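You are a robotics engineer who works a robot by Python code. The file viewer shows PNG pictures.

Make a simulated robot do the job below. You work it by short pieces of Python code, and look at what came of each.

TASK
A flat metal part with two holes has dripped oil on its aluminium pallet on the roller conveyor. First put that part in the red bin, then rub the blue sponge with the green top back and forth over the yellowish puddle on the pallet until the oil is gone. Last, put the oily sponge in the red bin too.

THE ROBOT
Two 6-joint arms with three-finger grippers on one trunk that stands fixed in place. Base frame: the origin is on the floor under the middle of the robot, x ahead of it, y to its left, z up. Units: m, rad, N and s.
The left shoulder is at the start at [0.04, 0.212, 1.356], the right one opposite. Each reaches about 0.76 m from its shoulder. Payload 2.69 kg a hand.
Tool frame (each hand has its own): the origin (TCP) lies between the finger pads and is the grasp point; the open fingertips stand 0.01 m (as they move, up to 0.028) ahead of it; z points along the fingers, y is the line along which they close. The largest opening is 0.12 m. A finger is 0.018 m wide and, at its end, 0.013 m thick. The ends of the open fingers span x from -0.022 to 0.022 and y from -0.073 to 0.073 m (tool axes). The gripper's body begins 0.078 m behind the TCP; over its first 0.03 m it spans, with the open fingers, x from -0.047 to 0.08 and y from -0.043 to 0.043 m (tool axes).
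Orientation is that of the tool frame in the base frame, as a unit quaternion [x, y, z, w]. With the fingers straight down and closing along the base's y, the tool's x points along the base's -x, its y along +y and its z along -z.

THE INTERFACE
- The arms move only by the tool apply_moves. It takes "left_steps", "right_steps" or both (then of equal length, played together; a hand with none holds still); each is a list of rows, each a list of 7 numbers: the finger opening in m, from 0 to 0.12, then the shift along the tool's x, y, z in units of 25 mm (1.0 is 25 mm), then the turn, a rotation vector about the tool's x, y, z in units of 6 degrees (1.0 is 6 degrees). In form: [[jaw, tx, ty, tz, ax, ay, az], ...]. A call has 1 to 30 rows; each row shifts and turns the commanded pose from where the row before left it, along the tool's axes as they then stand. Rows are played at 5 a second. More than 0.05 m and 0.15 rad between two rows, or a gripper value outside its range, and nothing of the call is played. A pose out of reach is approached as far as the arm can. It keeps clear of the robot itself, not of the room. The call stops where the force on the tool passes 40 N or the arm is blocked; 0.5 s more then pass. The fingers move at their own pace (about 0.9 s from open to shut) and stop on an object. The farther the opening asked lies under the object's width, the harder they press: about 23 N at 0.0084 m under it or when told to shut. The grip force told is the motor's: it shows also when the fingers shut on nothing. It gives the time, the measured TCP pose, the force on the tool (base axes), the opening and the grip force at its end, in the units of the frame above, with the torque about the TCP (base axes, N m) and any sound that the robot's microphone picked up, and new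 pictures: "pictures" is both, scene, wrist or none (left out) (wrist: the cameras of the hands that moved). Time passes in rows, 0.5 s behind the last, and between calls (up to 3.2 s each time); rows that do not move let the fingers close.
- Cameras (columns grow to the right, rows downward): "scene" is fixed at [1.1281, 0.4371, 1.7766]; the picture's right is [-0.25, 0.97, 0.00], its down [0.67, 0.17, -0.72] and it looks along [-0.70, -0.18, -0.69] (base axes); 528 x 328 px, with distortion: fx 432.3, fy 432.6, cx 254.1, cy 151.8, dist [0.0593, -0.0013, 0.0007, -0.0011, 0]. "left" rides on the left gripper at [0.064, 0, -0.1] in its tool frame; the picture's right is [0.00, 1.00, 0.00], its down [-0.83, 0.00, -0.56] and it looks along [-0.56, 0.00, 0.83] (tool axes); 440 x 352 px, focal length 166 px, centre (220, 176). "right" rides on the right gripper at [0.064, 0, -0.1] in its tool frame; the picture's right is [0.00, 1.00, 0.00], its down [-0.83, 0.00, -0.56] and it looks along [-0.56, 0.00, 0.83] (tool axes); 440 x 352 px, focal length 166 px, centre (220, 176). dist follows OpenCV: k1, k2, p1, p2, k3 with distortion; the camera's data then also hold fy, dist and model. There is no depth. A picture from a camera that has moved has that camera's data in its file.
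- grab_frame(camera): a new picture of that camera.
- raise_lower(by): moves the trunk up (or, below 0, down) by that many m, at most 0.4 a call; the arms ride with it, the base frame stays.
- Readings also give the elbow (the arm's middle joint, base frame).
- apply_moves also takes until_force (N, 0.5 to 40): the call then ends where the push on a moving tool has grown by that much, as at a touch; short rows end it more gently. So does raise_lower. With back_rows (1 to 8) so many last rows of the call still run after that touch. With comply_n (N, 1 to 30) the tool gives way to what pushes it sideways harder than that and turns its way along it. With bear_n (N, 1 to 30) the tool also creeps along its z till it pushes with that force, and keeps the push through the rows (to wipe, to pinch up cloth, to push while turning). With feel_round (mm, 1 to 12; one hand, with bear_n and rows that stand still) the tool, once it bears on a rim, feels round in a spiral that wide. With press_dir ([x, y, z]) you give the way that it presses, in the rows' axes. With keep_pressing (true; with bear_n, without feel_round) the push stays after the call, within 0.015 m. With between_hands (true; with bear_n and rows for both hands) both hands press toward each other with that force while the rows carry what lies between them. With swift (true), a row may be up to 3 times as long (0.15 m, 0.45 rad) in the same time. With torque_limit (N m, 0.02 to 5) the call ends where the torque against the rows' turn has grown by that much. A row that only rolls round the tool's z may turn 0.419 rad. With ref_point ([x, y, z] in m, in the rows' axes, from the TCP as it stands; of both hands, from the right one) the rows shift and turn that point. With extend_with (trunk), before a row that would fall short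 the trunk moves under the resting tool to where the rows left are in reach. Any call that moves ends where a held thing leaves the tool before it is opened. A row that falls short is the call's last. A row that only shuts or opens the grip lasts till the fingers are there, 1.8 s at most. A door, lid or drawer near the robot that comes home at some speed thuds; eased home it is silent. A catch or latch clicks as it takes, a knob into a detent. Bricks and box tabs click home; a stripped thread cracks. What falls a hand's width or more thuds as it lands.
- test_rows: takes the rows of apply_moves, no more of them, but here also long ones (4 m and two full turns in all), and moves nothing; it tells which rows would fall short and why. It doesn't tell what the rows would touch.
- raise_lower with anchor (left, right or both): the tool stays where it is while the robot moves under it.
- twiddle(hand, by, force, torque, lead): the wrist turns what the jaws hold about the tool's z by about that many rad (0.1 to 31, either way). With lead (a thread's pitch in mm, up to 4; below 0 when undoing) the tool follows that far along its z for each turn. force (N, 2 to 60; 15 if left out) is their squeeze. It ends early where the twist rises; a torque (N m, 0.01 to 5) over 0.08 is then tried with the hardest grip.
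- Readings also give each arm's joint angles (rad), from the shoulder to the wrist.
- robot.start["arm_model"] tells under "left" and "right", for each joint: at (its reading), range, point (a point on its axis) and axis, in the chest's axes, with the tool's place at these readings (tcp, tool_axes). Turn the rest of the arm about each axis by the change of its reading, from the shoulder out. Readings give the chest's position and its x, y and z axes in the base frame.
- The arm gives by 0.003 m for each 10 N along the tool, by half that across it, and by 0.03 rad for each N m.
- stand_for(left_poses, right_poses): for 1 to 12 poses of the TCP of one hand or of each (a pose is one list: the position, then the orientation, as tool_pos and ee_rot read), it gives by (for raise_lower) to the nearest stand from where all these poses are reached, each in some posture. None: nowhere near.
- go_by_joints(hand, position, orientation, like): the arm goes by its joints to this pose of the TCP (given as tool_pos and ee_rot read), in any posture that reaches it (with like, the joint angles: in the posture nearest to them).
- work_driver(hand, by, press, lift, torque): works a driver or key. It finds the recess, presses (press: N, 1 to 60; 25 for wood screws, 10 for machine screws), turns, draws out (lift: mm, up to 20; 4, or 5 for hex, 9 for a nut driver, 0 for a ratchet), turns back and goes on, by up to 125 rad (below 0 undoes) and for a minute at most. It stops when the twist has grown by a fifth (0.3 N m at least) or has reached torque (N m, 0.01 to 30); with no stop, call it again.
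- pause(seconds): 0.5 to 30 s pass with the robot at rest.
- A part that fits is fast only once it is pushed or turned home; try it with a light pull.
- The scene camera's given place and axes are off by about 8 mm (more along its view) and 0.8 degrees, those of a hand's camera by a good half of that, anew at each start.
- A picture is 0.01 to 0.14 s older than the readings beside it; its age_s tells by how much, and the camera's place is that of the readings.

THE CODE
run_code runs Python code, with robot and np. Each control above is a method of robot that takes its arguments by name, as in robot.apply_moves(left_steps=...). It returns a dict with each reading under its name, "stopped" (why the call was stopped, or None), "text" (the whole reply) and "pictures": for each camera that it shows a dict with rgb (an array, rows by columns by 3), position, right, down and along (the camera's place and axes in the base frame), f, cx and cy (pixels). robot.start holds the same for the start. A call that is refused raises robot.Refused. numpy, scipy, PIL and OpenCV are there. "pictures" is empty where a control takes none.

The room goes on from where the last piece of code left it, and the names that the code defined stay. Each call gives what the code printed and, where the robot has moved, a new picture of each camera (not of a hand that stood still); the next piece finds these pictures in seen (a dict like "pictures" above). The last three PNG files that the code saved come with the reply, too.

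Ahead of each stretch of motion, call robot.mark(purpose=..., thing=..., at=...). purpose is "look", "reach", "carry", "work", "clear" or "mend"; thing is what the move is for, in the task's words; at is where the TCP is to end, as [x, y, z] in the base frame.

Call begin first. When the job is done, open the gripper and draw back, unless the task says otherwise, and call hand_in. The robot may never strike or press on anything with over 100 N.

Request:
begin()

```text
The code runs in /workdir/runs/start0.
clock: 0.0
left_tool_pos: [0.2068, 0.7118, 1.2345]
left_ee_rot: [0.003, 1.0, 0.001, 0.0]
left_force: [-0.6, 0.7, 0.6]
left_torque: [-0.03, 0.0, 0.02]
left_gripper_width: 0.1198
left_gripper_force: 0.0
left_joint angles: [1.791, 1.216, 0.0, 0.251, -0.22, -1.888, -1.285]
left_elbow: [0.134, 0.4847, 1.4048]
right_tool_pos: [0.554, -0.2119, 1.1363]
right_ee_rot: [0.0, 1.0, 0.0, -0.001]
right_force: [-0.7, 0.4, 0.0]
right_torque: [-0.02, -0.02, 0.01]
right_gripper_width: 0.1201
right_gripper_force: 0.0
right_joint angles: [1.216, 0.0, 0.0, 0.792, 0.0, -2.011, 0.0]
right_elbow: [0.3262, -0.2107, 1.281]
trunk travel left (down, up): [-0.483, 0.014]
chest position: [0.0, 0.0016, 1.3567]
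chest axes: [[1.0, 0.0, -0.0002], [0.0, 1.0, -0.0003], [0.0002, 0.0003, 1.0]]
at 0 s; pictures: scene, right, left
```

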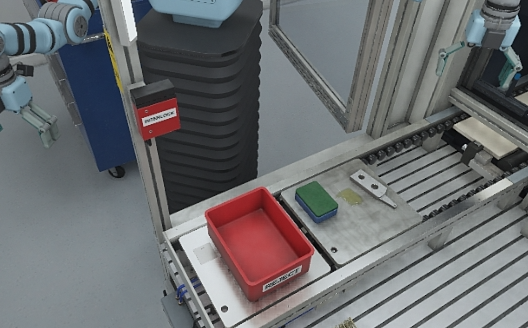

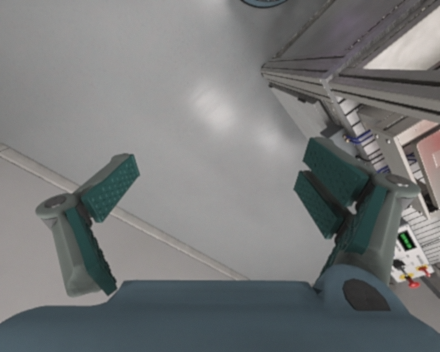

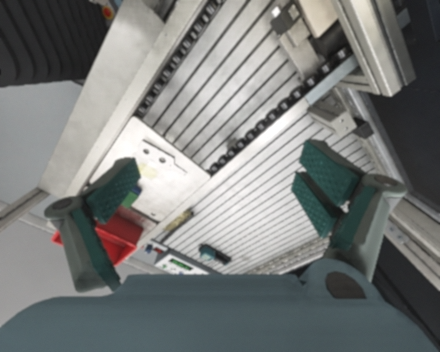

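```python
from PIL import Image
import json
st=robot.start
print(st.keys())
print(st['text'] if 'text' in st else '')
for k,p in st['pictures'].items():
    print(k,{a:(b if a!='rgb' else b.shape) for a,b in p.items()})
print(json.dumps(st['arm_model'],default=lambda o:np.array(o).tolist()))
def up(p,name,s=3,box=None):
    im=Image.fromarray(np.asarray(p['rgb']).astype(np.uint8))
    if box: im=im.crop(box)
    im=im.resize((im.width*s,im.height*s),Image.BICUBIC); im.save(name)
up(st['pictures']['scene'],'a.png',3)
up(st['pictures']['scene'],'b.png',8,(270,140,430,280))
up(st['pictures']['left'],'c.png',3)
```

```text
dict_keys(['stopped', 'text', 'clock', 'left_tool_pos', 'left_ee_rot', 'left_force', 'left_torque', 'left_gripper_width', 'left_gripper_force', 'left_joint angles', 'left_elbow', 'right_tool_pos', 'right_ee_rot', 'right_force', 'right_torque', 'right_gripper_width', 'right_gripper_force', 'right_joint angles', 'right_elbow', 'trunk travel left (down, up)', 'chest position', 'chest axes', 'pictures', 'arm_model'])
clock: 0.0
left_tool_pos: [0.2068, 0.7118, 1.2345]
left_ee_rot: [0.003, 1.0, 0.001, 0.0]
left_force: [-0.6, 0.7, 0.6]
left_torque: [-0.03, 0.0, 0.02]
left_gripper_width: 0.1198
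left_gripper_force: 0.0
left_joint angles: [1.791, 1.216, 0.0, 0.251, -0.22, -1.888, -1.285]
left_elbow: [0.134, 0.4847, 1.4048]
right_tool_pos: [0.554, -0.2119, 1.1363]
right_ee_rot: [0.0, 1.0, 0.0, -0.001]
right_force: [-0.7, 0.4, 0.0]
right_torque: [-0.02, -0.02, 0.01]
right_gripper_width: 0.1201
right_gripper_force: 0.0
right_joint angles: [1.216, 0.0, 0.0, 0.792, 0.0, -2.011, 0.0]
right_elbow: [0.3262, -0.2107, 1.281]
trunk travel left (down, up): [-0.483, 0.014]
chest position: [0.0, 0.0016, 1.3567]
chest axes: [[1.0, 0.0, -0.0002], [0.0, 1.0, -0.0003], [0.0002, 0.0003, 1.0]]
scene {'position': array([1.1281, 0.4371, 1.7766]), 'right': array([-0.2479,  0.9688,  0.    ]), 'down': array([ 0.6732,  0.1723, -0.7191]), 'along': array([-0.6967, -0.1783, -0.6949]), 'f': 432.3, 'cx': 254.1, 'cy': 151.8, 'fy': 432.6, 'dist': array([ 0.0593, -0.0013,  0.0007, -0.0011,  0.    ]), 'model': 'radial', 'age_s': 0.132, 'rgb': (328, 528, 3)}
right {'position': array([ 0.4884, -0.2113,  1.2354]), 'right': array([-0.0047,  1.    , -0.002 ]), 'down': array([0.832 , 0.005 , 0.5549]), 'along': array([ 0.5549,  0.001 , -0.832 ]), 'f': 166.4, 'cx': 220.0, 'cy': 176.0, 'age_s': 0.129, 'rgb': (352, 440, 3)}
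left {'position': array([0.144 , 0.7127, 1.3338]), 'right': array([0.0094, 0.9999, 0.0022]), 'down': array([ 0.8313, -0.009 ,  0.5557]), 'along': array([ 0.5557, -0.0034, -0.8313]), 'f': 166.4, 'cx': 220.0, 'cy': 176.0, 'age_s': 0.119, 'rgb': (352, 440, 3)}
{"left": {"at": [1.79123, 1.21702, 0.0, 0.2508, -0.21939, -1.88862, -1.28474], "range": [[-1.15192, 2.96706], [-0.40143, 2.56563], [0.0, 0.0], [0.03491, 2.51327], [-2.86234, 2.86234], [-2.00713, 2.00713], [-3.00197, 3.00197]], "point": [[0.0398, 0.147, 0.0001], [0.0398, 0.2117, 0.0002], [0.0695, 0.2942, 0.0069], [0.1328, 0.4866, 0.0495], [0.1619, 0.5626, 0.048], [0.2062, 0.7101, 0.0993], [0.2062, 0.7104, 0.0443]], "axis": [[0.0, -1.0, -0.0003], [-0.2189, -0.0003, 0.9757], [0.0, 0.0, 0.0], [0.9153, -0.3465, 0.2052], [-0.2732, -0.9086, -0.3158], [0.9578, -0.2875, -0.0013], [0.0002, -0.0038, 1.0]], "slides": [false, false, false, false, false, false, false], "tcp": [0.2062, 0.711, -0.1211], "tool_axes": [[-1.0, 0.0056, 0.0002], [0.0056, 1.0, 0.0038], [-0.0002, 0.0038, -1.0]]}, "right": {"at": [1.21632, 0.0, 0.0, 0.79308, 0.00017, -2.00992, 0.00035], "range": [[-1.15192, 2.96706], [-0.40143, 2.56563], [0.0, 0.0], [0.03491, 2.51327], [-2.86234, 2.86234], [-2.00713, 2.00713], [-3.00197, 3.00197]], "point": [[0.0398, -0.1478, 0.0001], [0.0398, -0.2124, 0.0], [0.1222, -0.2124, -0.0305], [0.3243, -0.2124, -0.0757], [0.4053, -0.2124, -0.0683], [0.5523, -0.2125, 0.0007], [0.5523, -0.2124, -0.0543]], "axis": [[0.0, -1.0, -0.0003], [-0.347, 0.0003, -0.9379], [0.0, 0.0, 0.0], [-0.0001, -1.0, -0.0003], [0.9053, -0.0002, 0.4249], [0.0, -1.0, -0.0004], [-0.0004, 0.0004, -1.0]], "slides": [false, false, false, false, false, false, false], "tcp": [0.5522, -0.2124, -0.2197], "tool_axes": [[-1.0, 0.0003, 0.0004], [0.0003, 1.0, 0.0004], [-0.0004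, 0.0004, -1.0]]}}
at 0 s; pictures: a.png, b.png, c.png
```

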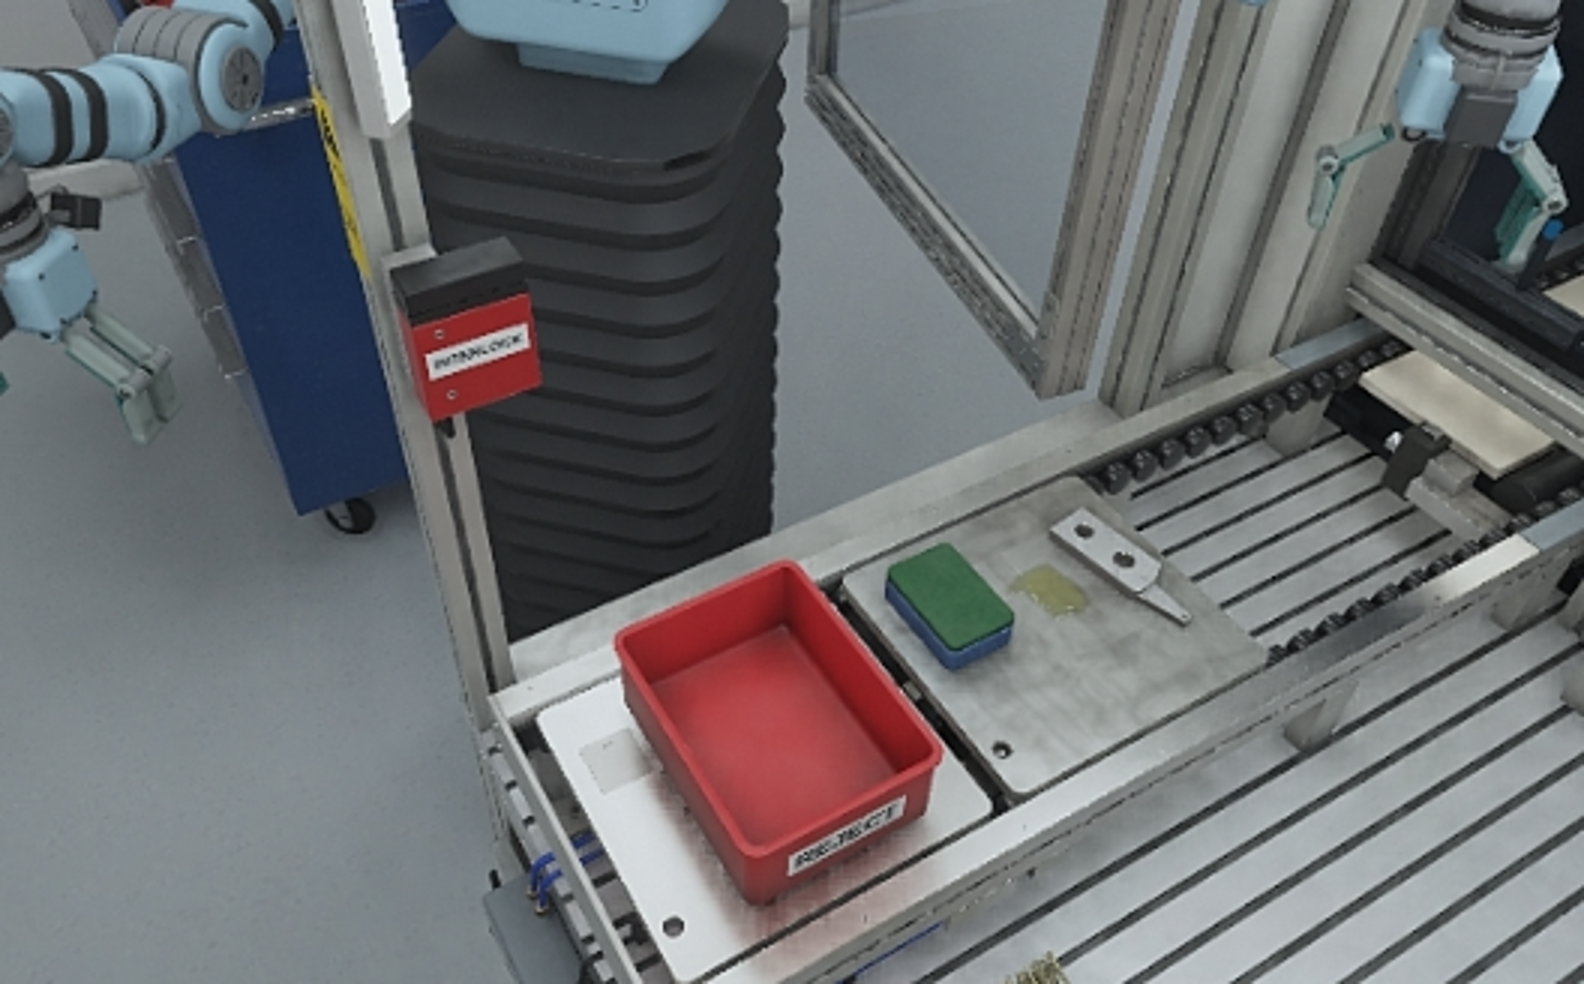

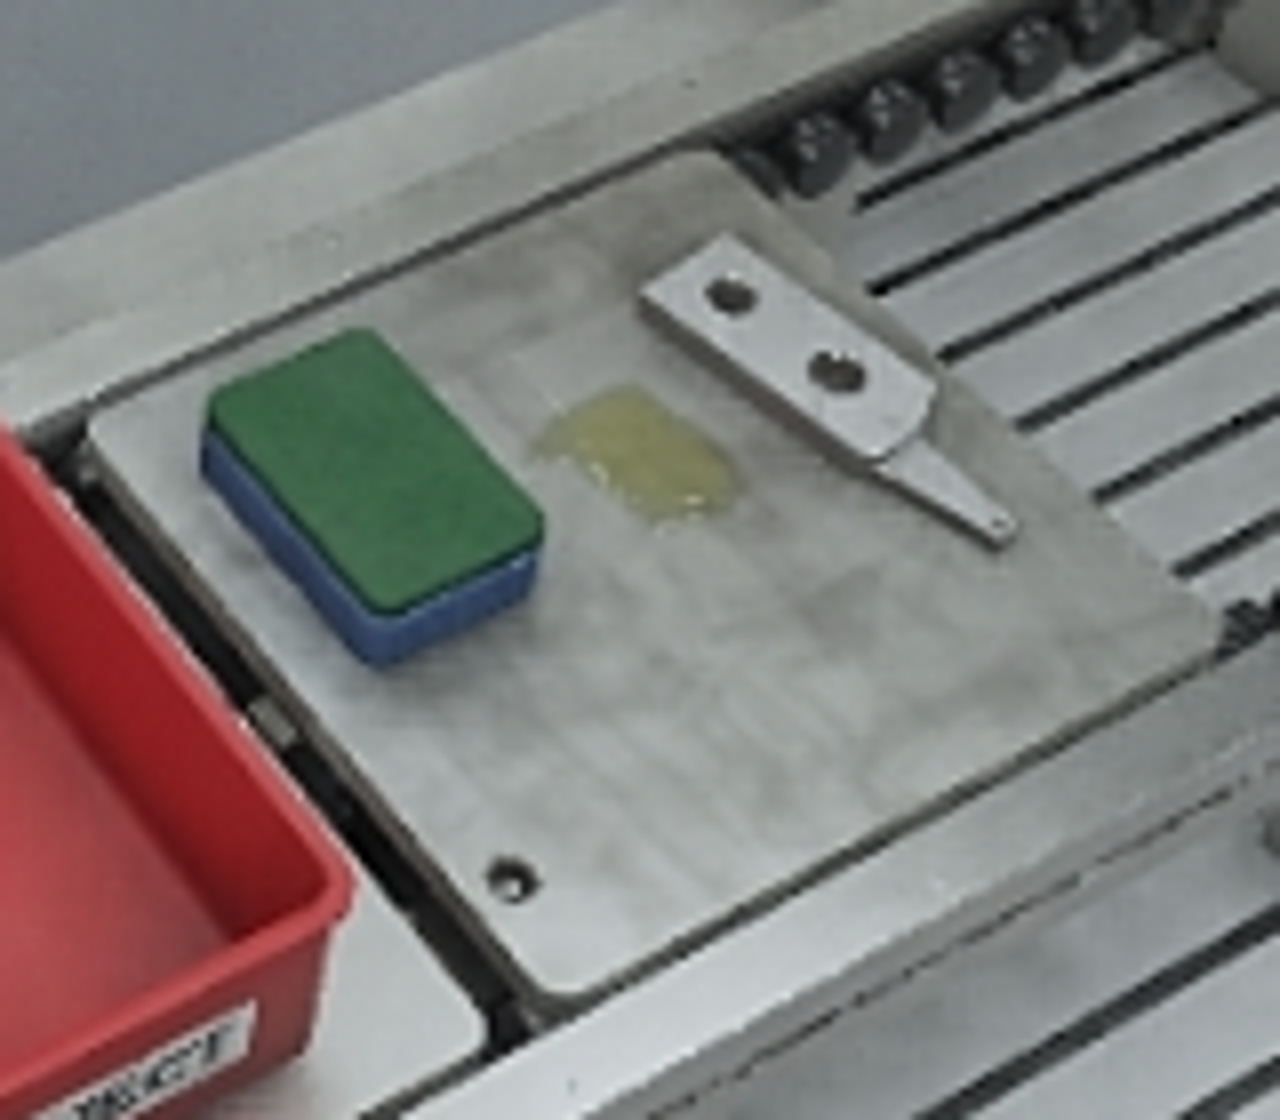

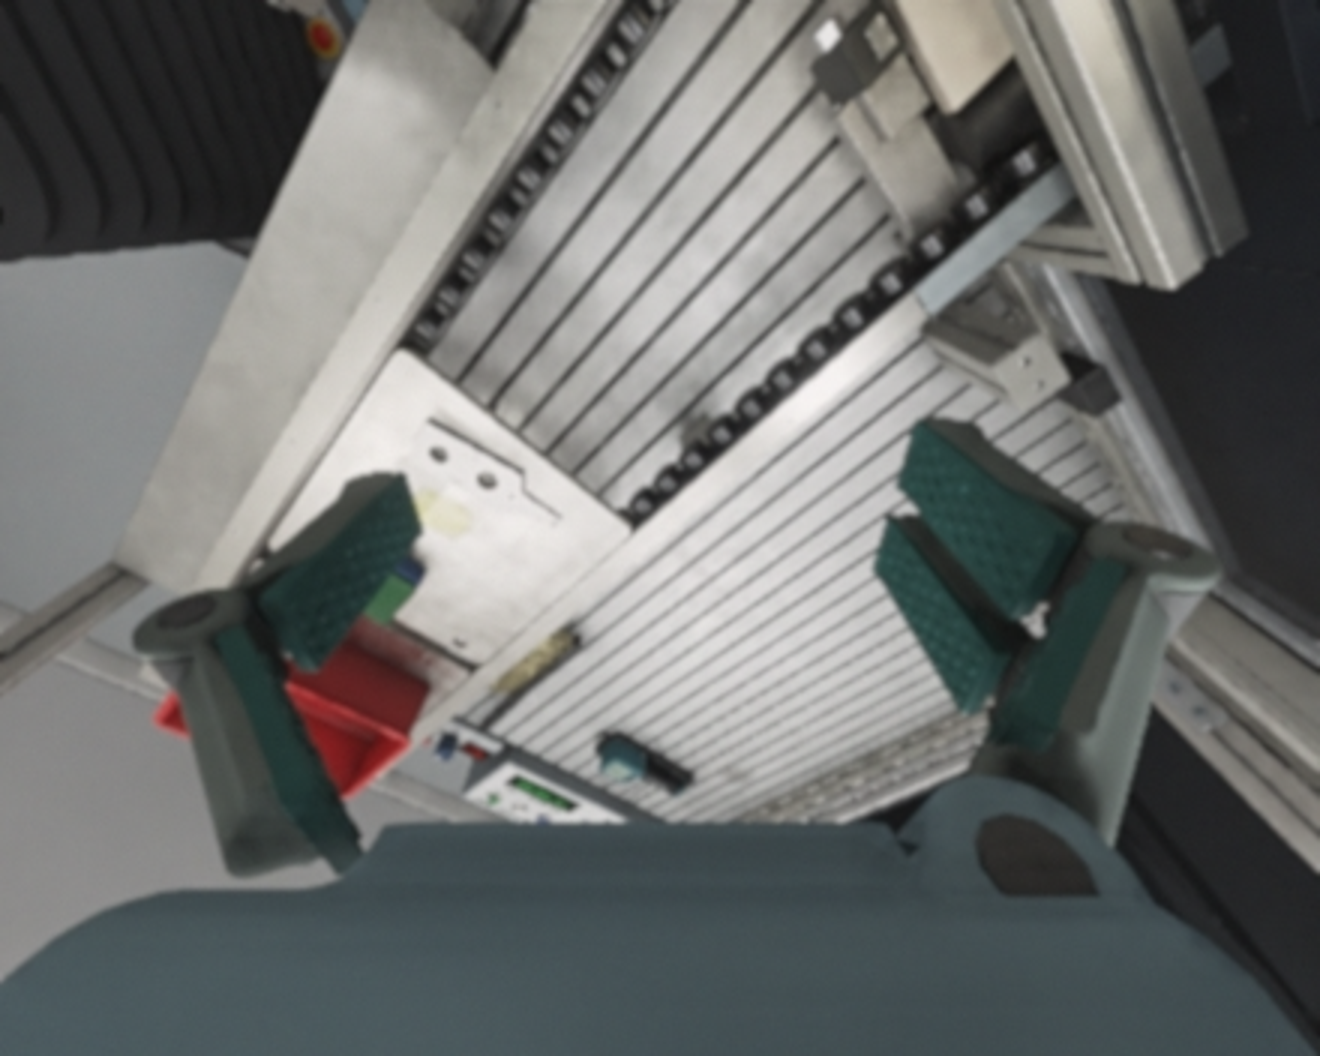

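```python
import cv2
from scipy.spatial.transform import Rotation as Rot
def avg(cam,n=6):
    fr=[]
    for i in range(n):
        r=robot.grab_frame(camera=cam)
        p=r['pictures'][cam]; fr.append(np.asarray(p['rgb']).astype(float))
    p=dict(p); p['rgb']=np.mean(fr,0).round().astype(np.uint8); return p
S0=avg('scene'); L0=avg('left'); R0=avg('right')
def ray(p,uv):
    u,v=uv
    fy=p.get('fy',p['f'])
    if 'dist' in p:
        K=np.array([[p['f'],0,p['cx']],[0,fy,p['cy']],[0,0,1.]])
        x,y=cv2.undistortPoints(np.array([[[u,v]]],float),K,np.array(p['dist'],float)).ravel()
    else:
        x,y=(u-p['cx'])/p['f'],(v-p['cy'])/fy
    d=np.array(p['along'])+x*np.array(p['right'])+y*np.array(p['down'])
    return np.array(p['position']),d/np.linalg.norm(d)
def proj(p,X):
    d=np.array(X)-p['position']; x,y,z=d@p['right'],d@p['down'],d@p['along']
    x/=z;y/=z
    if 'dist' in p:
        k1,k2,p1,p2,k3=p['dist']; r2=x*x+y*y; s=1+k1*r2+k2*r2*r2+k3*r2**3
        x,y=x*s+2*p1*x*y+p2*(r2+2*x*x), y*s+p1*(r2+2*y*y)+2*p2*x*y
    return np.array([p['cx']+p['f']*x,p['cy']+p.get('fy',p['f'])*y])
def onz(p,uv,z):
    o,d=ray(p,uv); return o+d*(z-o[2])/d[2]
def tri(obs):
    A=np.zeros((3,3));b=np.zeros(3);rs=[ray(p,uv) for p,uv in obs]
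    for o,d in rs:
        M=np.eye(3)-np.outer(d,d);A+=M;b+=M@o
    X=np.linalg.solve(A,b)
    return X,[float(np.linalg.norm(np.cross(X-o,d))) for o,d in rs]
def zs(u,v,s=8,o=(270,140)): return (o[0]+u/s-.5,o[1]+v/s-.5)
np.set_printoptions(precision=4,suppress=True)
for n,a,b in [('h1',(731,296),(438,455)),('h2',(836,373),(487,480)),('palhole',(512,880),(460,643)),('corner',(705,145),(402,348)),('tip',(1008,533),(560,521))]:
    print(n,tri([(S0,zs(*a)),(L0,zs(*b,3,(0,0)))]))
up(L0,'c.png',8,(80,100,230,250))
up(R0,'a.png',3)
```

```text
h1 (array([0.3223, 0.5196, 0.9498]), [0.004318517766788972, 0.0043185177667891235])
h2 (array([0.3467, 0.555 , 0.949 ]), [0.005051239158420526, 0.005051239158420416])
palhole (array([0.5549, 0.4792, 0.9416]), [0.0059856720691830526, 0.005985672069183222])
corner (array([0.2386, 0.5072, 0.9343]), [0.0046164471154671784, 0.004616447115467166])
tip (array([0.3933, 0.6108, 0.9429]), [0.006046979378566288, 0.0060469793785661065])
at 0 s; pictures: c.png, a.png
```

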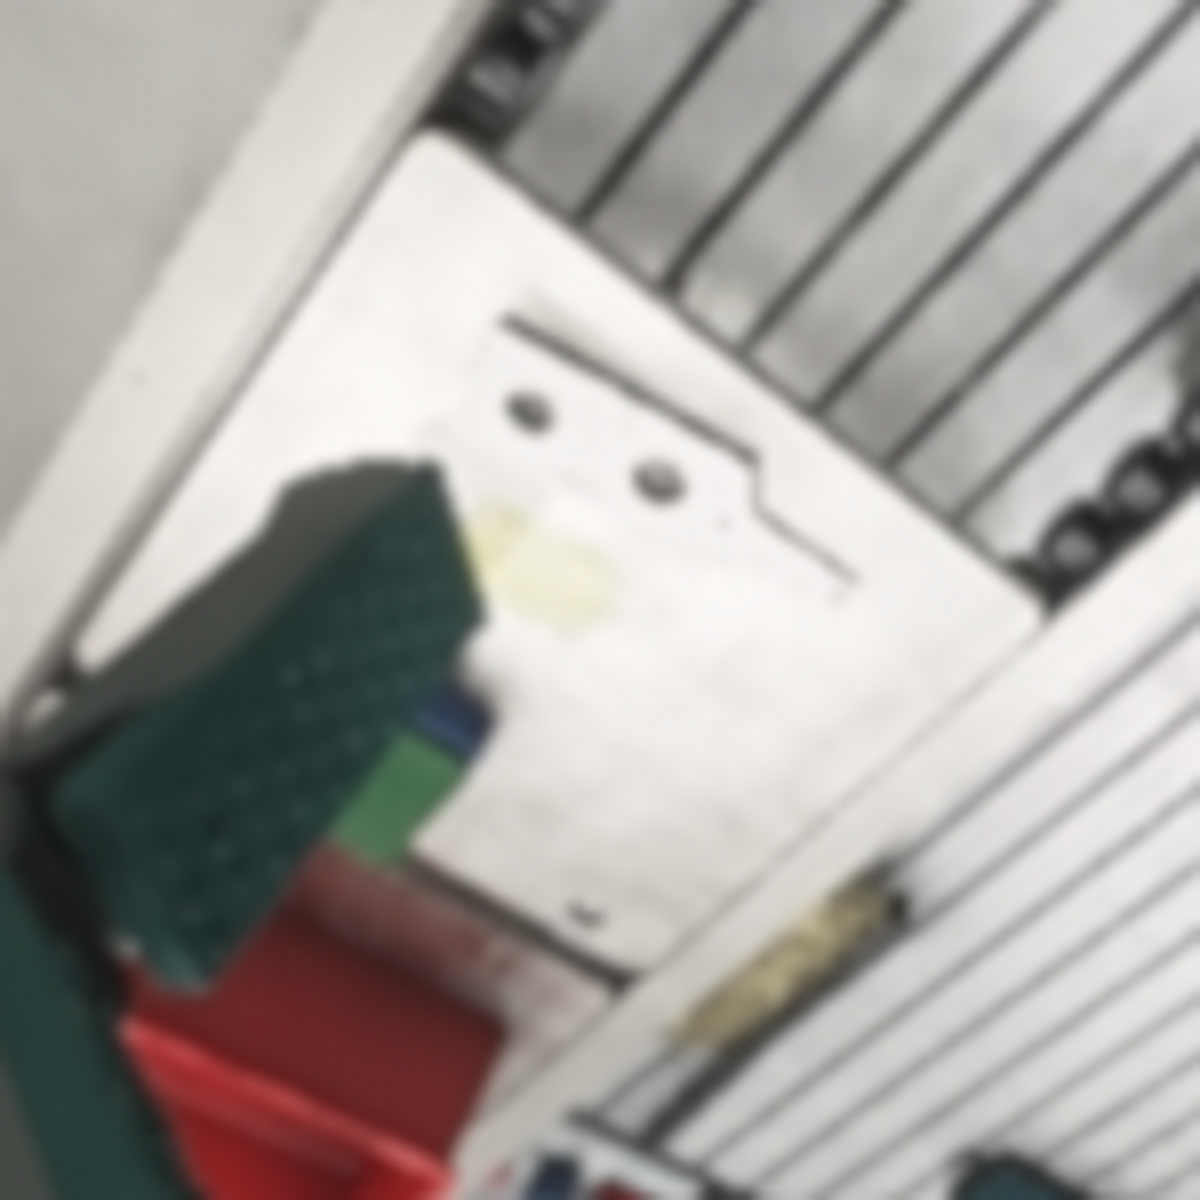

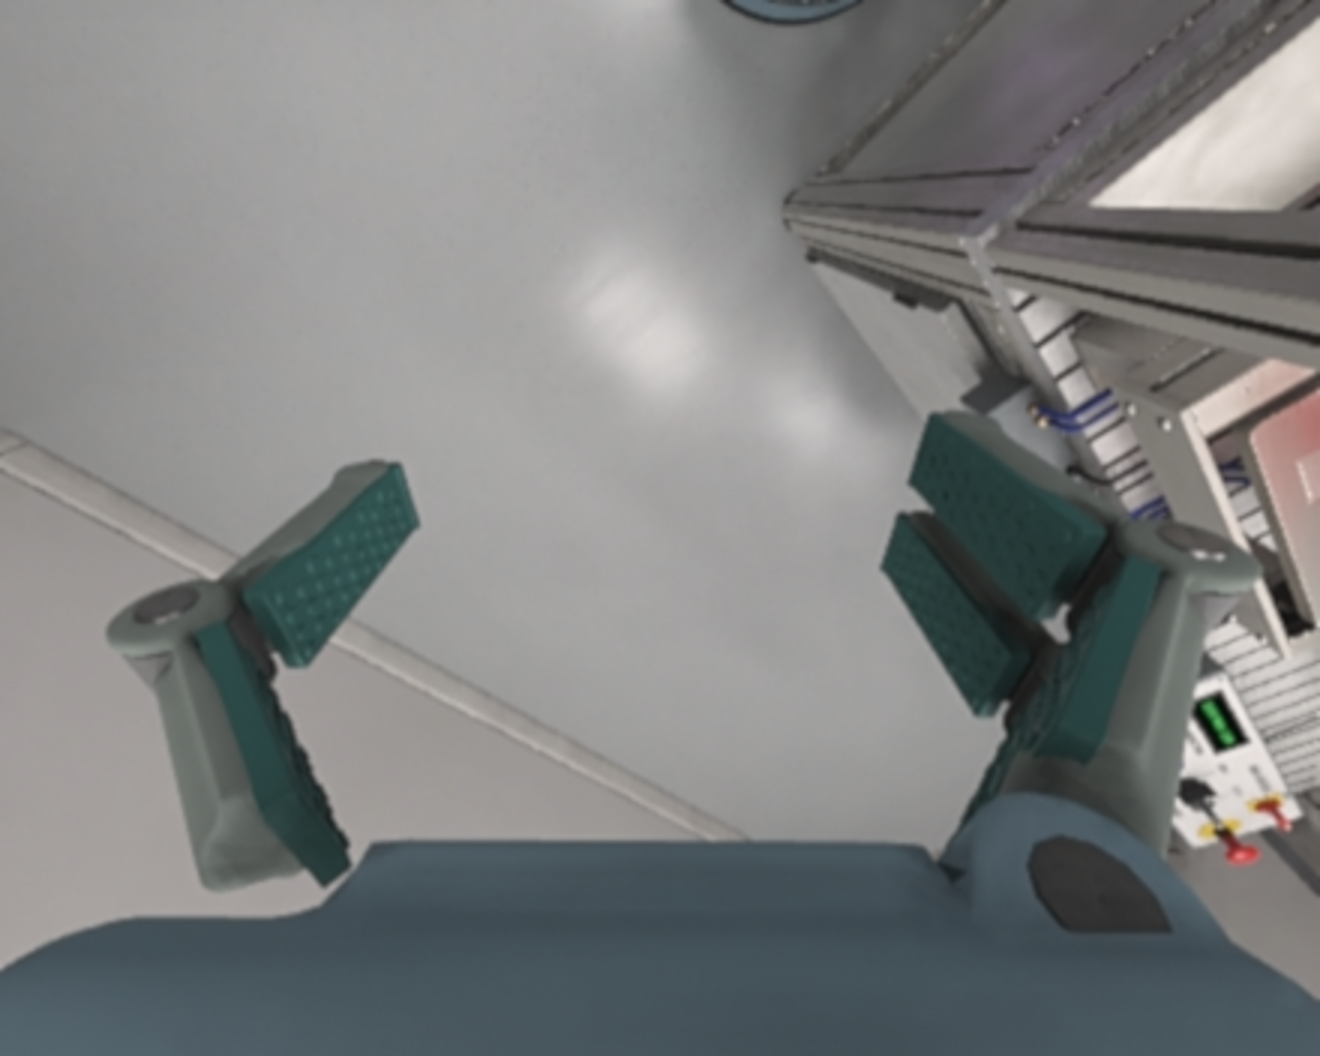

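```python
from PIL import ImageDraw
def projN(p,X):
    d=X-p['position']; x,y,z=d@p['right'],d@p['down'],d@p['along']
    x=x/z;y=y/z
    if 'dist' in p:
        k1,k2,p1,p2,k3=p['dist']; r2=x*x+y*y; s=1+k1*r2+k2*r2*r2+k3*r2**3
        x,y=x*s+2*p1*x*y+p2*(r2+2*x*x), y*s+p1*(r2+2*y*y)+2*p2*x*y
    u=p['cx']+p['f']*x; v=p['cy']+p.get('fy',p['f'])*y
    u[z<=0]=-1e3
    return u,v
def ortho(p,z,xr,yr,res,name=None,grid=0.05):
    # picture: columns = y increasing to right, rows = x increasing down
    xs=np.arange(xr[0],xr[1],res); ys=np.arange(yr[0],yr[1],res)
    Y,X=np.meshgrid(ys,xs); P=np.stack([X,Y,np.full_like(X,z)],-1)
    u,v=projN(p,P)
    im=cv2.remap(np.asarray(p['rgb']).astype(np.uint8),u.astype(np.float32),v.astype(np.float32),cv2.INTER_CUBIC)
    if name:
        I=Image.fromarray(im); D=ImageDraw.Draw(I)
        for gx in np.arange(np.ceil(xr[0]/grid)*grid,xr[1],grid):
            r=(gx-xr[0])/res; D.text((2,r),'x%.2f'%gx,fill=(255,0,255))
            for gy in np.arange(np.ceil(yr[0]/grid)*grid,yr[1],grid):
                c=(gy-yr[0])/res; D.line([c-5,r,c+5,r],fill=(255,0,255)); D.line([c,r-5,c,r+5],fill=(255,0,255))
        for gy in np.arange(np.ceil(yr[0]/grid)*grid,yr[1],grid):
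            D.text(((gy-yr[0])/res,2),'y%.2f'%gy,fill=(255,0,255))
        I.save(name)
    return im
ortho(S0,0.94,(0.0,0.85),(-0.05,0.95),0.0008,'a.png')
ortho(L0,0.94,(0.0,0.85),(-0.05,0.95),0.0008,'b.png')
print(tri([(S0,zs(935,755,3,(0,0))),(L0,zs(408,742,3,(0,0)))]))
print(tri([(S0,zs(620,640,3,(0,0))),(L0,zs(157,718,3,(0,0)))]))
up(S0,'c.png',6,(0,0,200,170))
```

```text
(array([0.6235, 0.4327, 1.0181]), [0.006353201953707573, 0.006353201953707533])
(array([0.5823, 0.1905, 1.0167]), [0.0030804137844643222, 0.0030804137844643])
at 0 s; pictures: a.png, b.png, c.png
```

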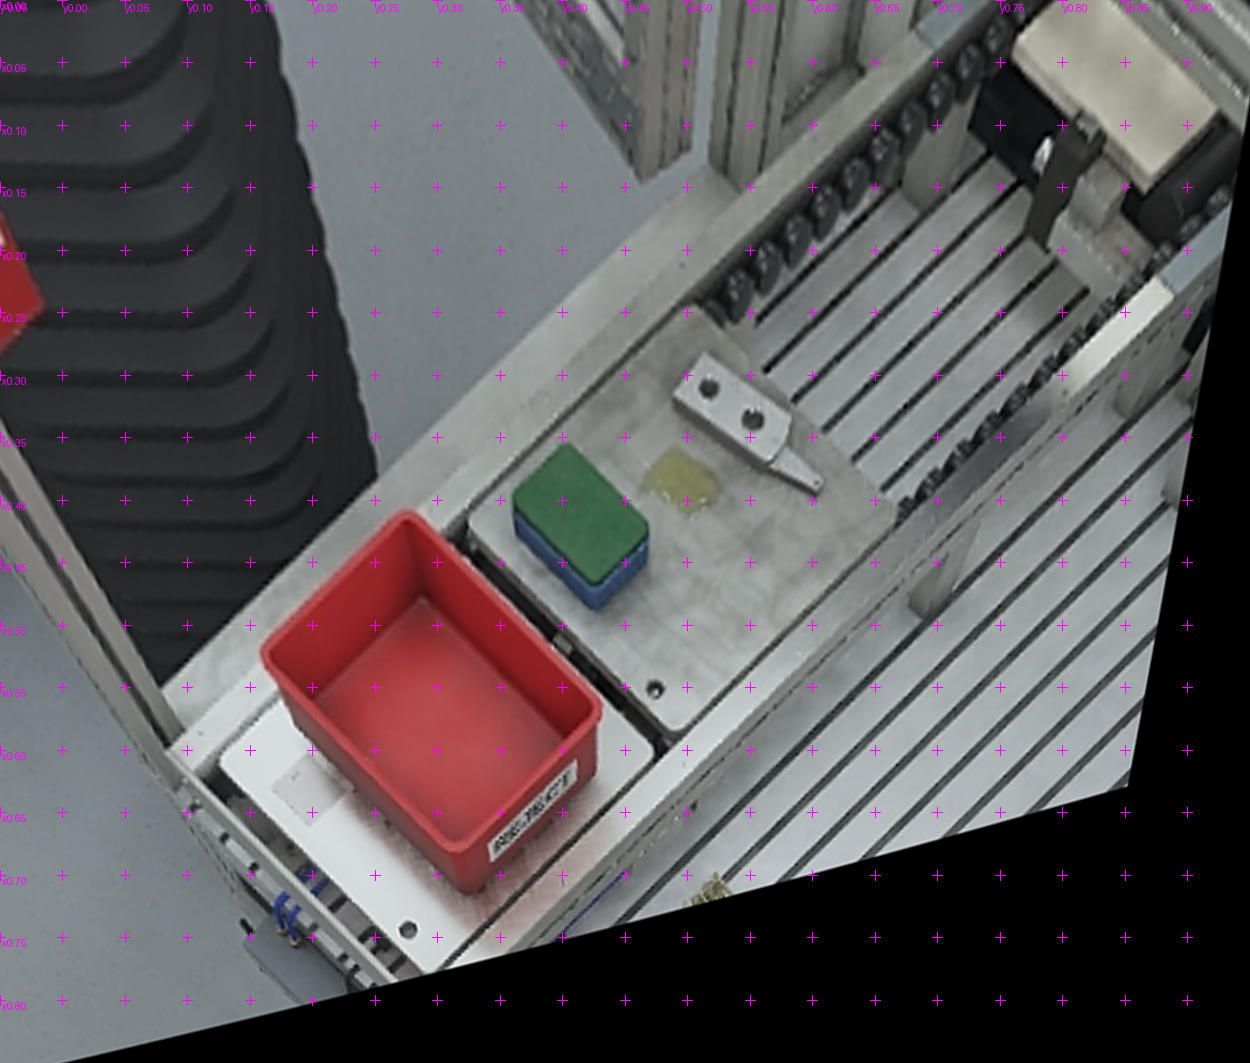

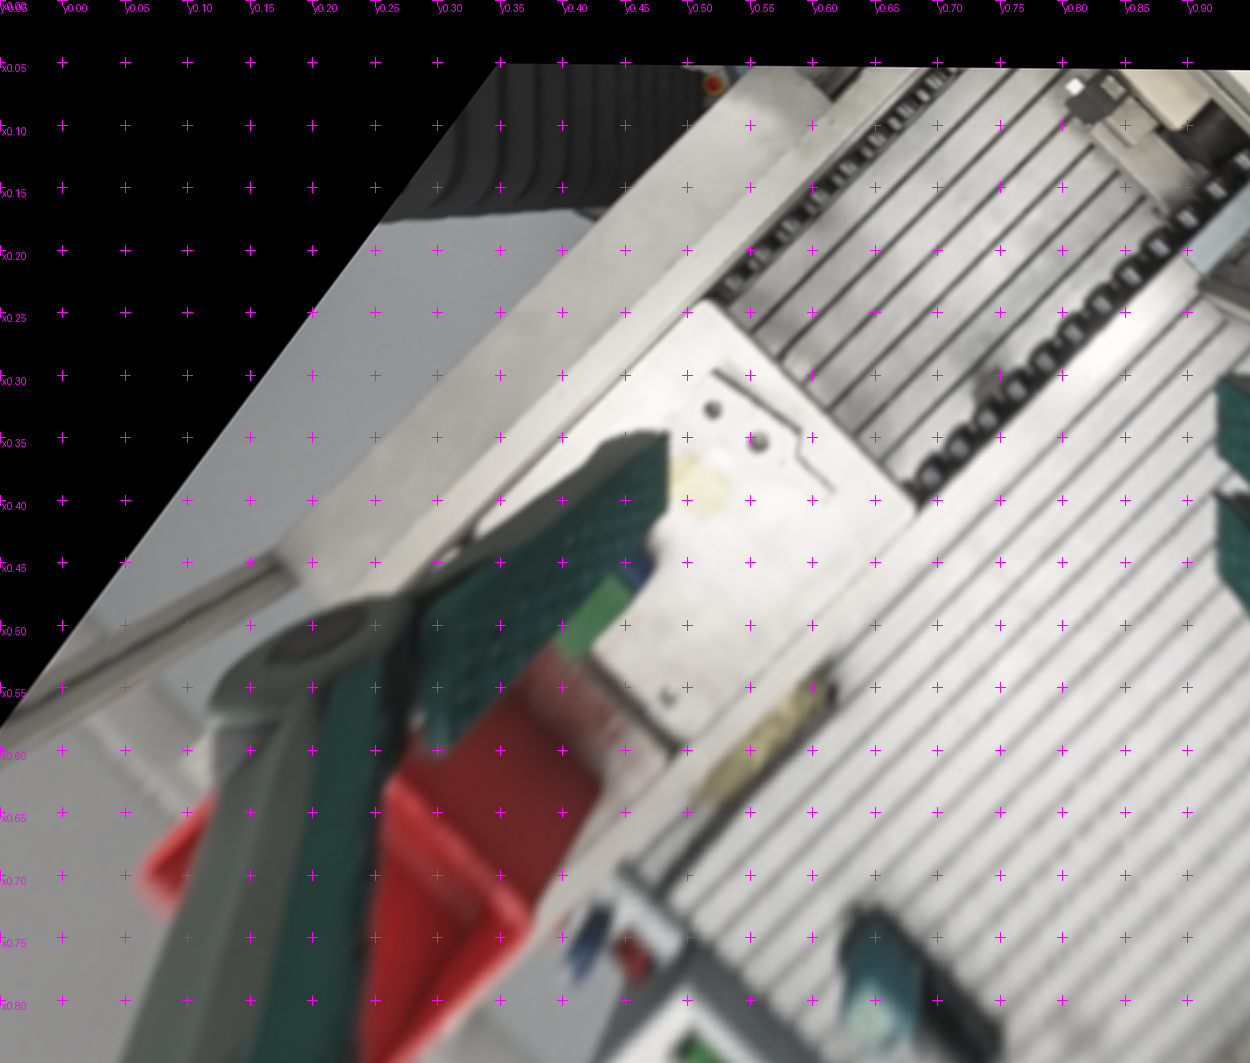

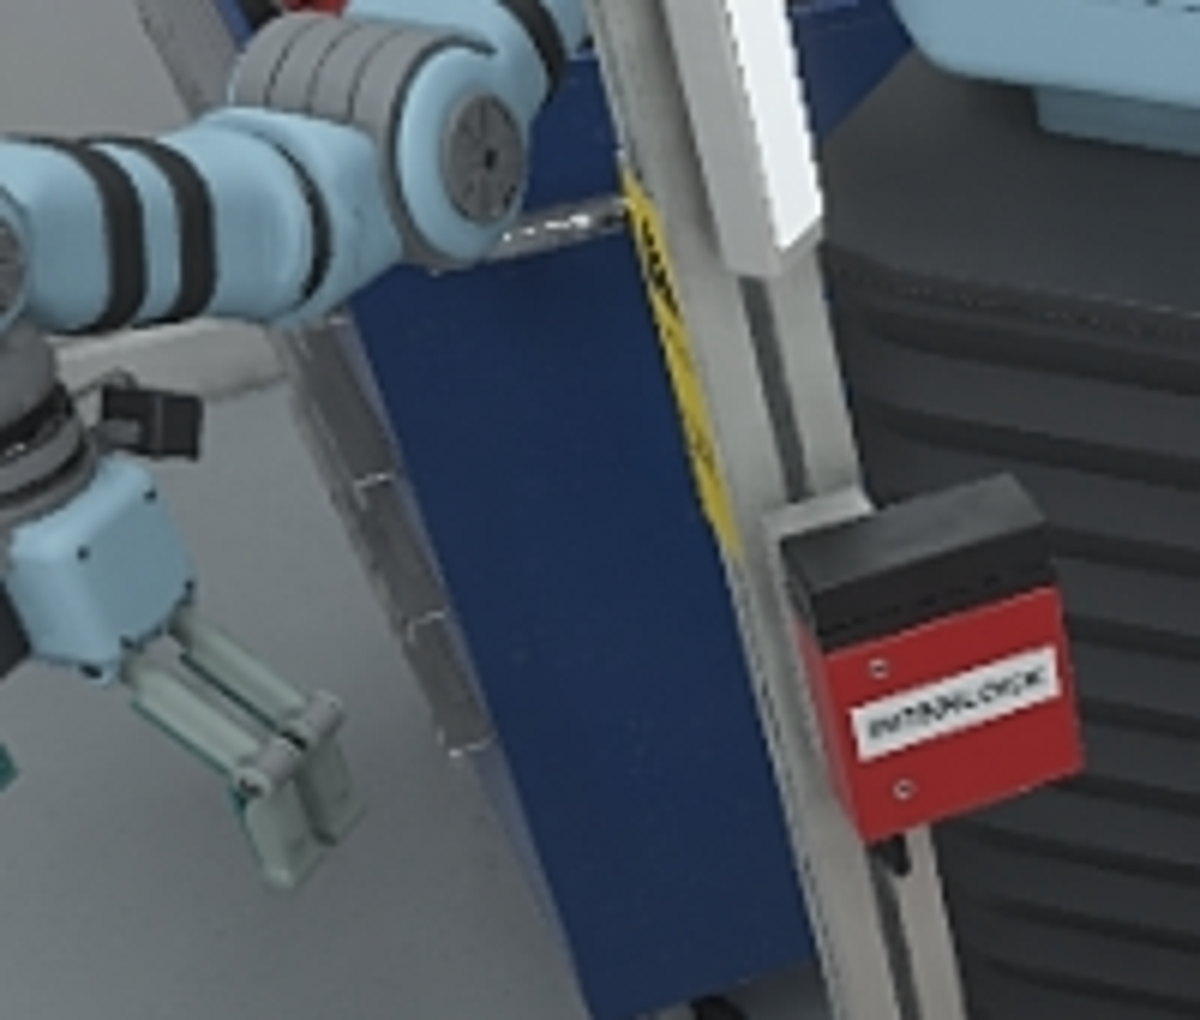

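```python
from scipy.optimize import least_squares
AM=st['arm_model']['left']
q_at=np.array(AM['at']); PT=np.array(AM['point']); AX=np.array(AM['axis']); RG=np.array(AM['range'])
CH=np.array(st['chest position'])
TA=np.array(AM['tool_axes']).T
def fk(q,dz=0):
    R=np.eye(3); t=np.zeros(3); pts=[]
    for i in range(7):
        pts.append(R@PT[i]+t)
        if np.linalg.norm(AX[i])<.5: continue
        Ri=Rot.from_rotvec(AX[i]/np.linalg.norm(AX[i])*(q[i]-q_at[i])).as_matrix()
        t=t+R@(PT[i]-Ri@PT[i]); R=R@Ri
    o=CH+[0,0,dz]
    return R@np.array(AM['tcp'])+t+o, R@TA, np.array(pts)+o
idx=[0,1,3,4,5,6]
def ik(P,Rm,q0,dz=0):
    def f(x):
        q=np.zeros(7);q[idx]=x
        p,R,_=fk(q,dz)
        return np.r_[p-P,0.2*Rot.from_matrix(R@Rm.T).as_rotvec()]
    x0=np.clip(np.array(q0)[idx],RG[idx,0]+1e-4,RG[idx,1]-1e-4)
    s=least_squares(f,x0,bounds=(RG[idx,0],RG[idx,1]))
    q=np.zeros(7);q[idx]=s.x
    return q,np.linalg.norm(s.fun)
RD=np.diag([-1.,1,-1])
def ori(yaw,tilt=0,taz=None):
    # yaw deg; tilt deg: fingers lean outward toward azimuth taz
    R=Rot.from_euler('z',yaw,degrees=True).as_matrix()@RD
    a=np.radians(yaw if taz is None else taz)
    ax=np.array([np.sin(a),-np.cos(a),0])
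    return Rot.from_rotvec(ax*np.radians(tilt)).as_matrix()@R
print(ori(45,20))
for dz in [0,-0.05,-0.1,-0.15]:
    print('dz',dz)
    for n,P,Rm in [('above',(0.335,0.54,1.06),ori(55)),('part',(0.335,0.54,0.97),ori(55)),('sp',(0.435,0.415,0.975),ori(45)),('spup',(0.435,0.415,1.09),ori(45)),('pud',(0.41,0.52,0.975),ori(45)),
        ('binup',(0.59,0.305,1.08),ori(45,15,20)),('bin15',(0.59,0.305,0.99),ori(45,15,20)),('bin20',(0.59,0.305,0.99),ori(45,20,45)),('bin25',(0.59,0.305,0.99),ori(45,25,20))]:
        q,e=ik(np.array(P),Rm,[1.2,0.7,0,0.8,0,-1.6,0],dz)
        print(n,q.round(2),round(e,4),fk(q,dz)[2][3].round(3))
zr=1.017
for uv in [(790,562),(615,640),(755,855),(941,752)]:
    print(onz(S0,zs(*uv,3,(0,0)),zr))
print(tri([(S0,zs(505,650,3,(0,0))),(L0,zs(118,562,3,(0,0)))]))
for uv in [(1110,410),(1060,395),(810,85)]:
    print(onz(S0,zs(*uv,3,(0,0)),0.86))
```

```text
[[-0.6645 -0.7071  0.2418]
 [-0.6645  0.7071  0.2418]
 [-0.342  -0.     -0.9397]]
dz 0
above [ 0.31  1.11  0.    1.38  1.06 -1.8   0.79] 0.0 [0.107 0.475 1.24 ]
part [ 0.27  0.94  0.    1.21  0.9  -1.61  0.67] 0.0 [0.112 0.45  1.198]
sp [ 0.59  0.52  0.    1.19  0.44 -1.82  0.6 ] 0.0 [0.204 0.359 1.16 ]
spup [ 0.64  0.68  0.    1.45  0.69 -2.01  0.73] 0.0288 [0.198 0.397 1.19 ]
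pud [ 0.67  0.71  0.    0.86  0.54 -1.65  0.34] 0.0 [0.199 0.405 1.2  ]
binup [ 1.05  0.15  0.    0.88  0.02 -1.67  0.67] 0.0 [0.304 0.259 1.236]
bin15 [ 1.    0.14  0.    0.6   0.02 -1.35  0.67] 0.0 [0.299 0.255 1.223]
bin20 [ 0.98  0.08  0.    0.63 -0.19 -1.35  0.75] 0.0 [0.297 0.236 1.216]
bin25 [ 0.78  0.13  0.    0.99 -0.02 -1.35  0.71] 0.0 [0.264 0.252 1.17 ]
dz -0.05
above [ 0.41  1.16  0.    1.42  1.1  -1.92  0.81] 0.0 [0.112 0.482 1.211]
part [ 0.27  1.04  0.    1.32  0.99 -1.71  0.74] 0.0 [0.107 0.466 1.171]
sp [ 0.64  0.56  0.    1.31  0.48 -1.98  0.63] 0.0 [0.21  0.368 1.123]
spup [ 1.3   0.49  0.    0.5   0.14 -2.01  0.35] 0.0592 [0.297 0.35  1.265]
pud [ 0.69  0.76  0.    1.01  0.58 -1.81  0.4 ] 0.0 [0.196 0.416 1.161]
binup [ 1.13  0.16  0.    0.92  0.01 -1.79  0.66] 0.0 [0.313 0.259 1.207]
bin15 [ 1.    0.15  0.    0.8   0.02 -1.55  0.67] 0.0 [0.299 0.257 1.175]
bin20 [ 0.98  0.08  0.    0.82 -0.18 -1.54  0.7 ] 0.0 [0.298 0.237 1.168]
bin25 [ 0.82  0.14  0.    1.12 -0.01 -1.52  0.7 ] 0.0 [0.27  0.255 1.129]
dz -0.1
above [ 1.38  0.85  0.    0.36  0.16 -2.01  0.15] 0.0631 [0.235 0.434 1.247]
part [ 0.33  1.12  0.    1.39  1.07 -1.82  0.79] 0.0 [0.107 0.477 1.145]
sp [ 0.65  0.64  0.    1.41  0.62 -2.01  0.69] 0.0217 [0.204 0.388 1.086]
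spup [ 1.66  0.47  0.    0.03 -0.04 -1.9   0.31] 0.0586 [0.297 0.346 1.309]
pud [ 0.76  0.8   0.    1.09  0.6  -1.95  0.42] 0.0 [0.201 0.423 1.127]
binup [ 1.23  0.16  0.    0.91 -0.   -1.89  0.64] 0.0 [0.322 0.259 1.187]
bin15 [ 1.06  0.16  0.    0.89  0.02 -1.7   0.66] 0.0 [0.306 0.259 1.139]
bin20 [ 1.04  0.08  0.    0.92 -0.19 -1.69  0.67] 0.0 [0.305 0.238 1.132]
bin25 [ 0.89  0.15  0.    1.2  -0.01 -1.67  0.69] 0.0 [0.282 0.257 1.095]
dz -0.15
above [ 1.75  0.83  0.    0.03 -0.14 -1.94  0.12] 0.0593 [0.23  0.429 1.27 ]
part [ 0.44  1.16  0.    1.42  1.11 -1.95  0.81] 0.0 [0.114 0.482 1.114]
sp [ 1.19  0.5   0.    0.65  0.21 -2.01  0.38] 0.0567 [0.289 0.354 1.136]
spup [ 1.78  0.46  0.    0.03 -0.09 -1.98  0.31] 0.0534 [0.291 0.344 1.288]
pud [ 0.8   0.86  0.    1.16  0.67 -2.01  0.45] 0.0162 [0.197 0.435 1.093]
binup [ 1.36  0.15  0.    0.84 -0.02 -1.95  0.63] 0.0 [0.329 0.258 1.174]
bin15 [ 1.15  0.16  0.    0.92  0.01 -1.82  0.65] 0.0 [0.315 0.259 1.113]
bin20 [ 1.12  0.08  0.    0.96 -0.19 -1.81  0.64] 0.0 [0.315 0.238 1.105]
bin25 [ 0.98  0.15  0.    1.24 -0.02 -1.79  0.67] 0.0 [0.296 0.257 1.068]
[0.4753 0.2911 1.017 ]
[0.5808 0.1843 1.017 ]
[0.7211 0.3272 1.017 ]
[0.6162 0.4306 1.017 ]
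(array([0.504 , 0.0465, 0.855 ]), [0.006877301650450241, 0.006877301650450101])
[0.0499 0.5375 0.86  ]
[0.0387 0.4846 0.86  ]
[-0.552   0.0758  0.86  ]
at 0 s; pictures: none, as the robot has not moved
```

```python
up(S0,'a.png',7,(260,0,450,170))
up(L0,'b.png',8,(60,0,220,90))
for n,P in [('elbow',st['left_elbow']),('tcp',st['left_tool_pos']),('sh',[0.04,0.212,1.356]),('e2',[0.107,0.475,1.24]),('e3',[0.112,0.45,1.2])]:
    print(n,proj(S0,np.array(P,float)))
```

```text
elbow [390.1343 -31.4694]
tcp [477.9802  68.9026]
sh [274.7035 -36.0571]
e2 [371.2153  32.4915]
e3 [357.9747  46.7341]
at 0 s; pictures: a.png, b.png
```

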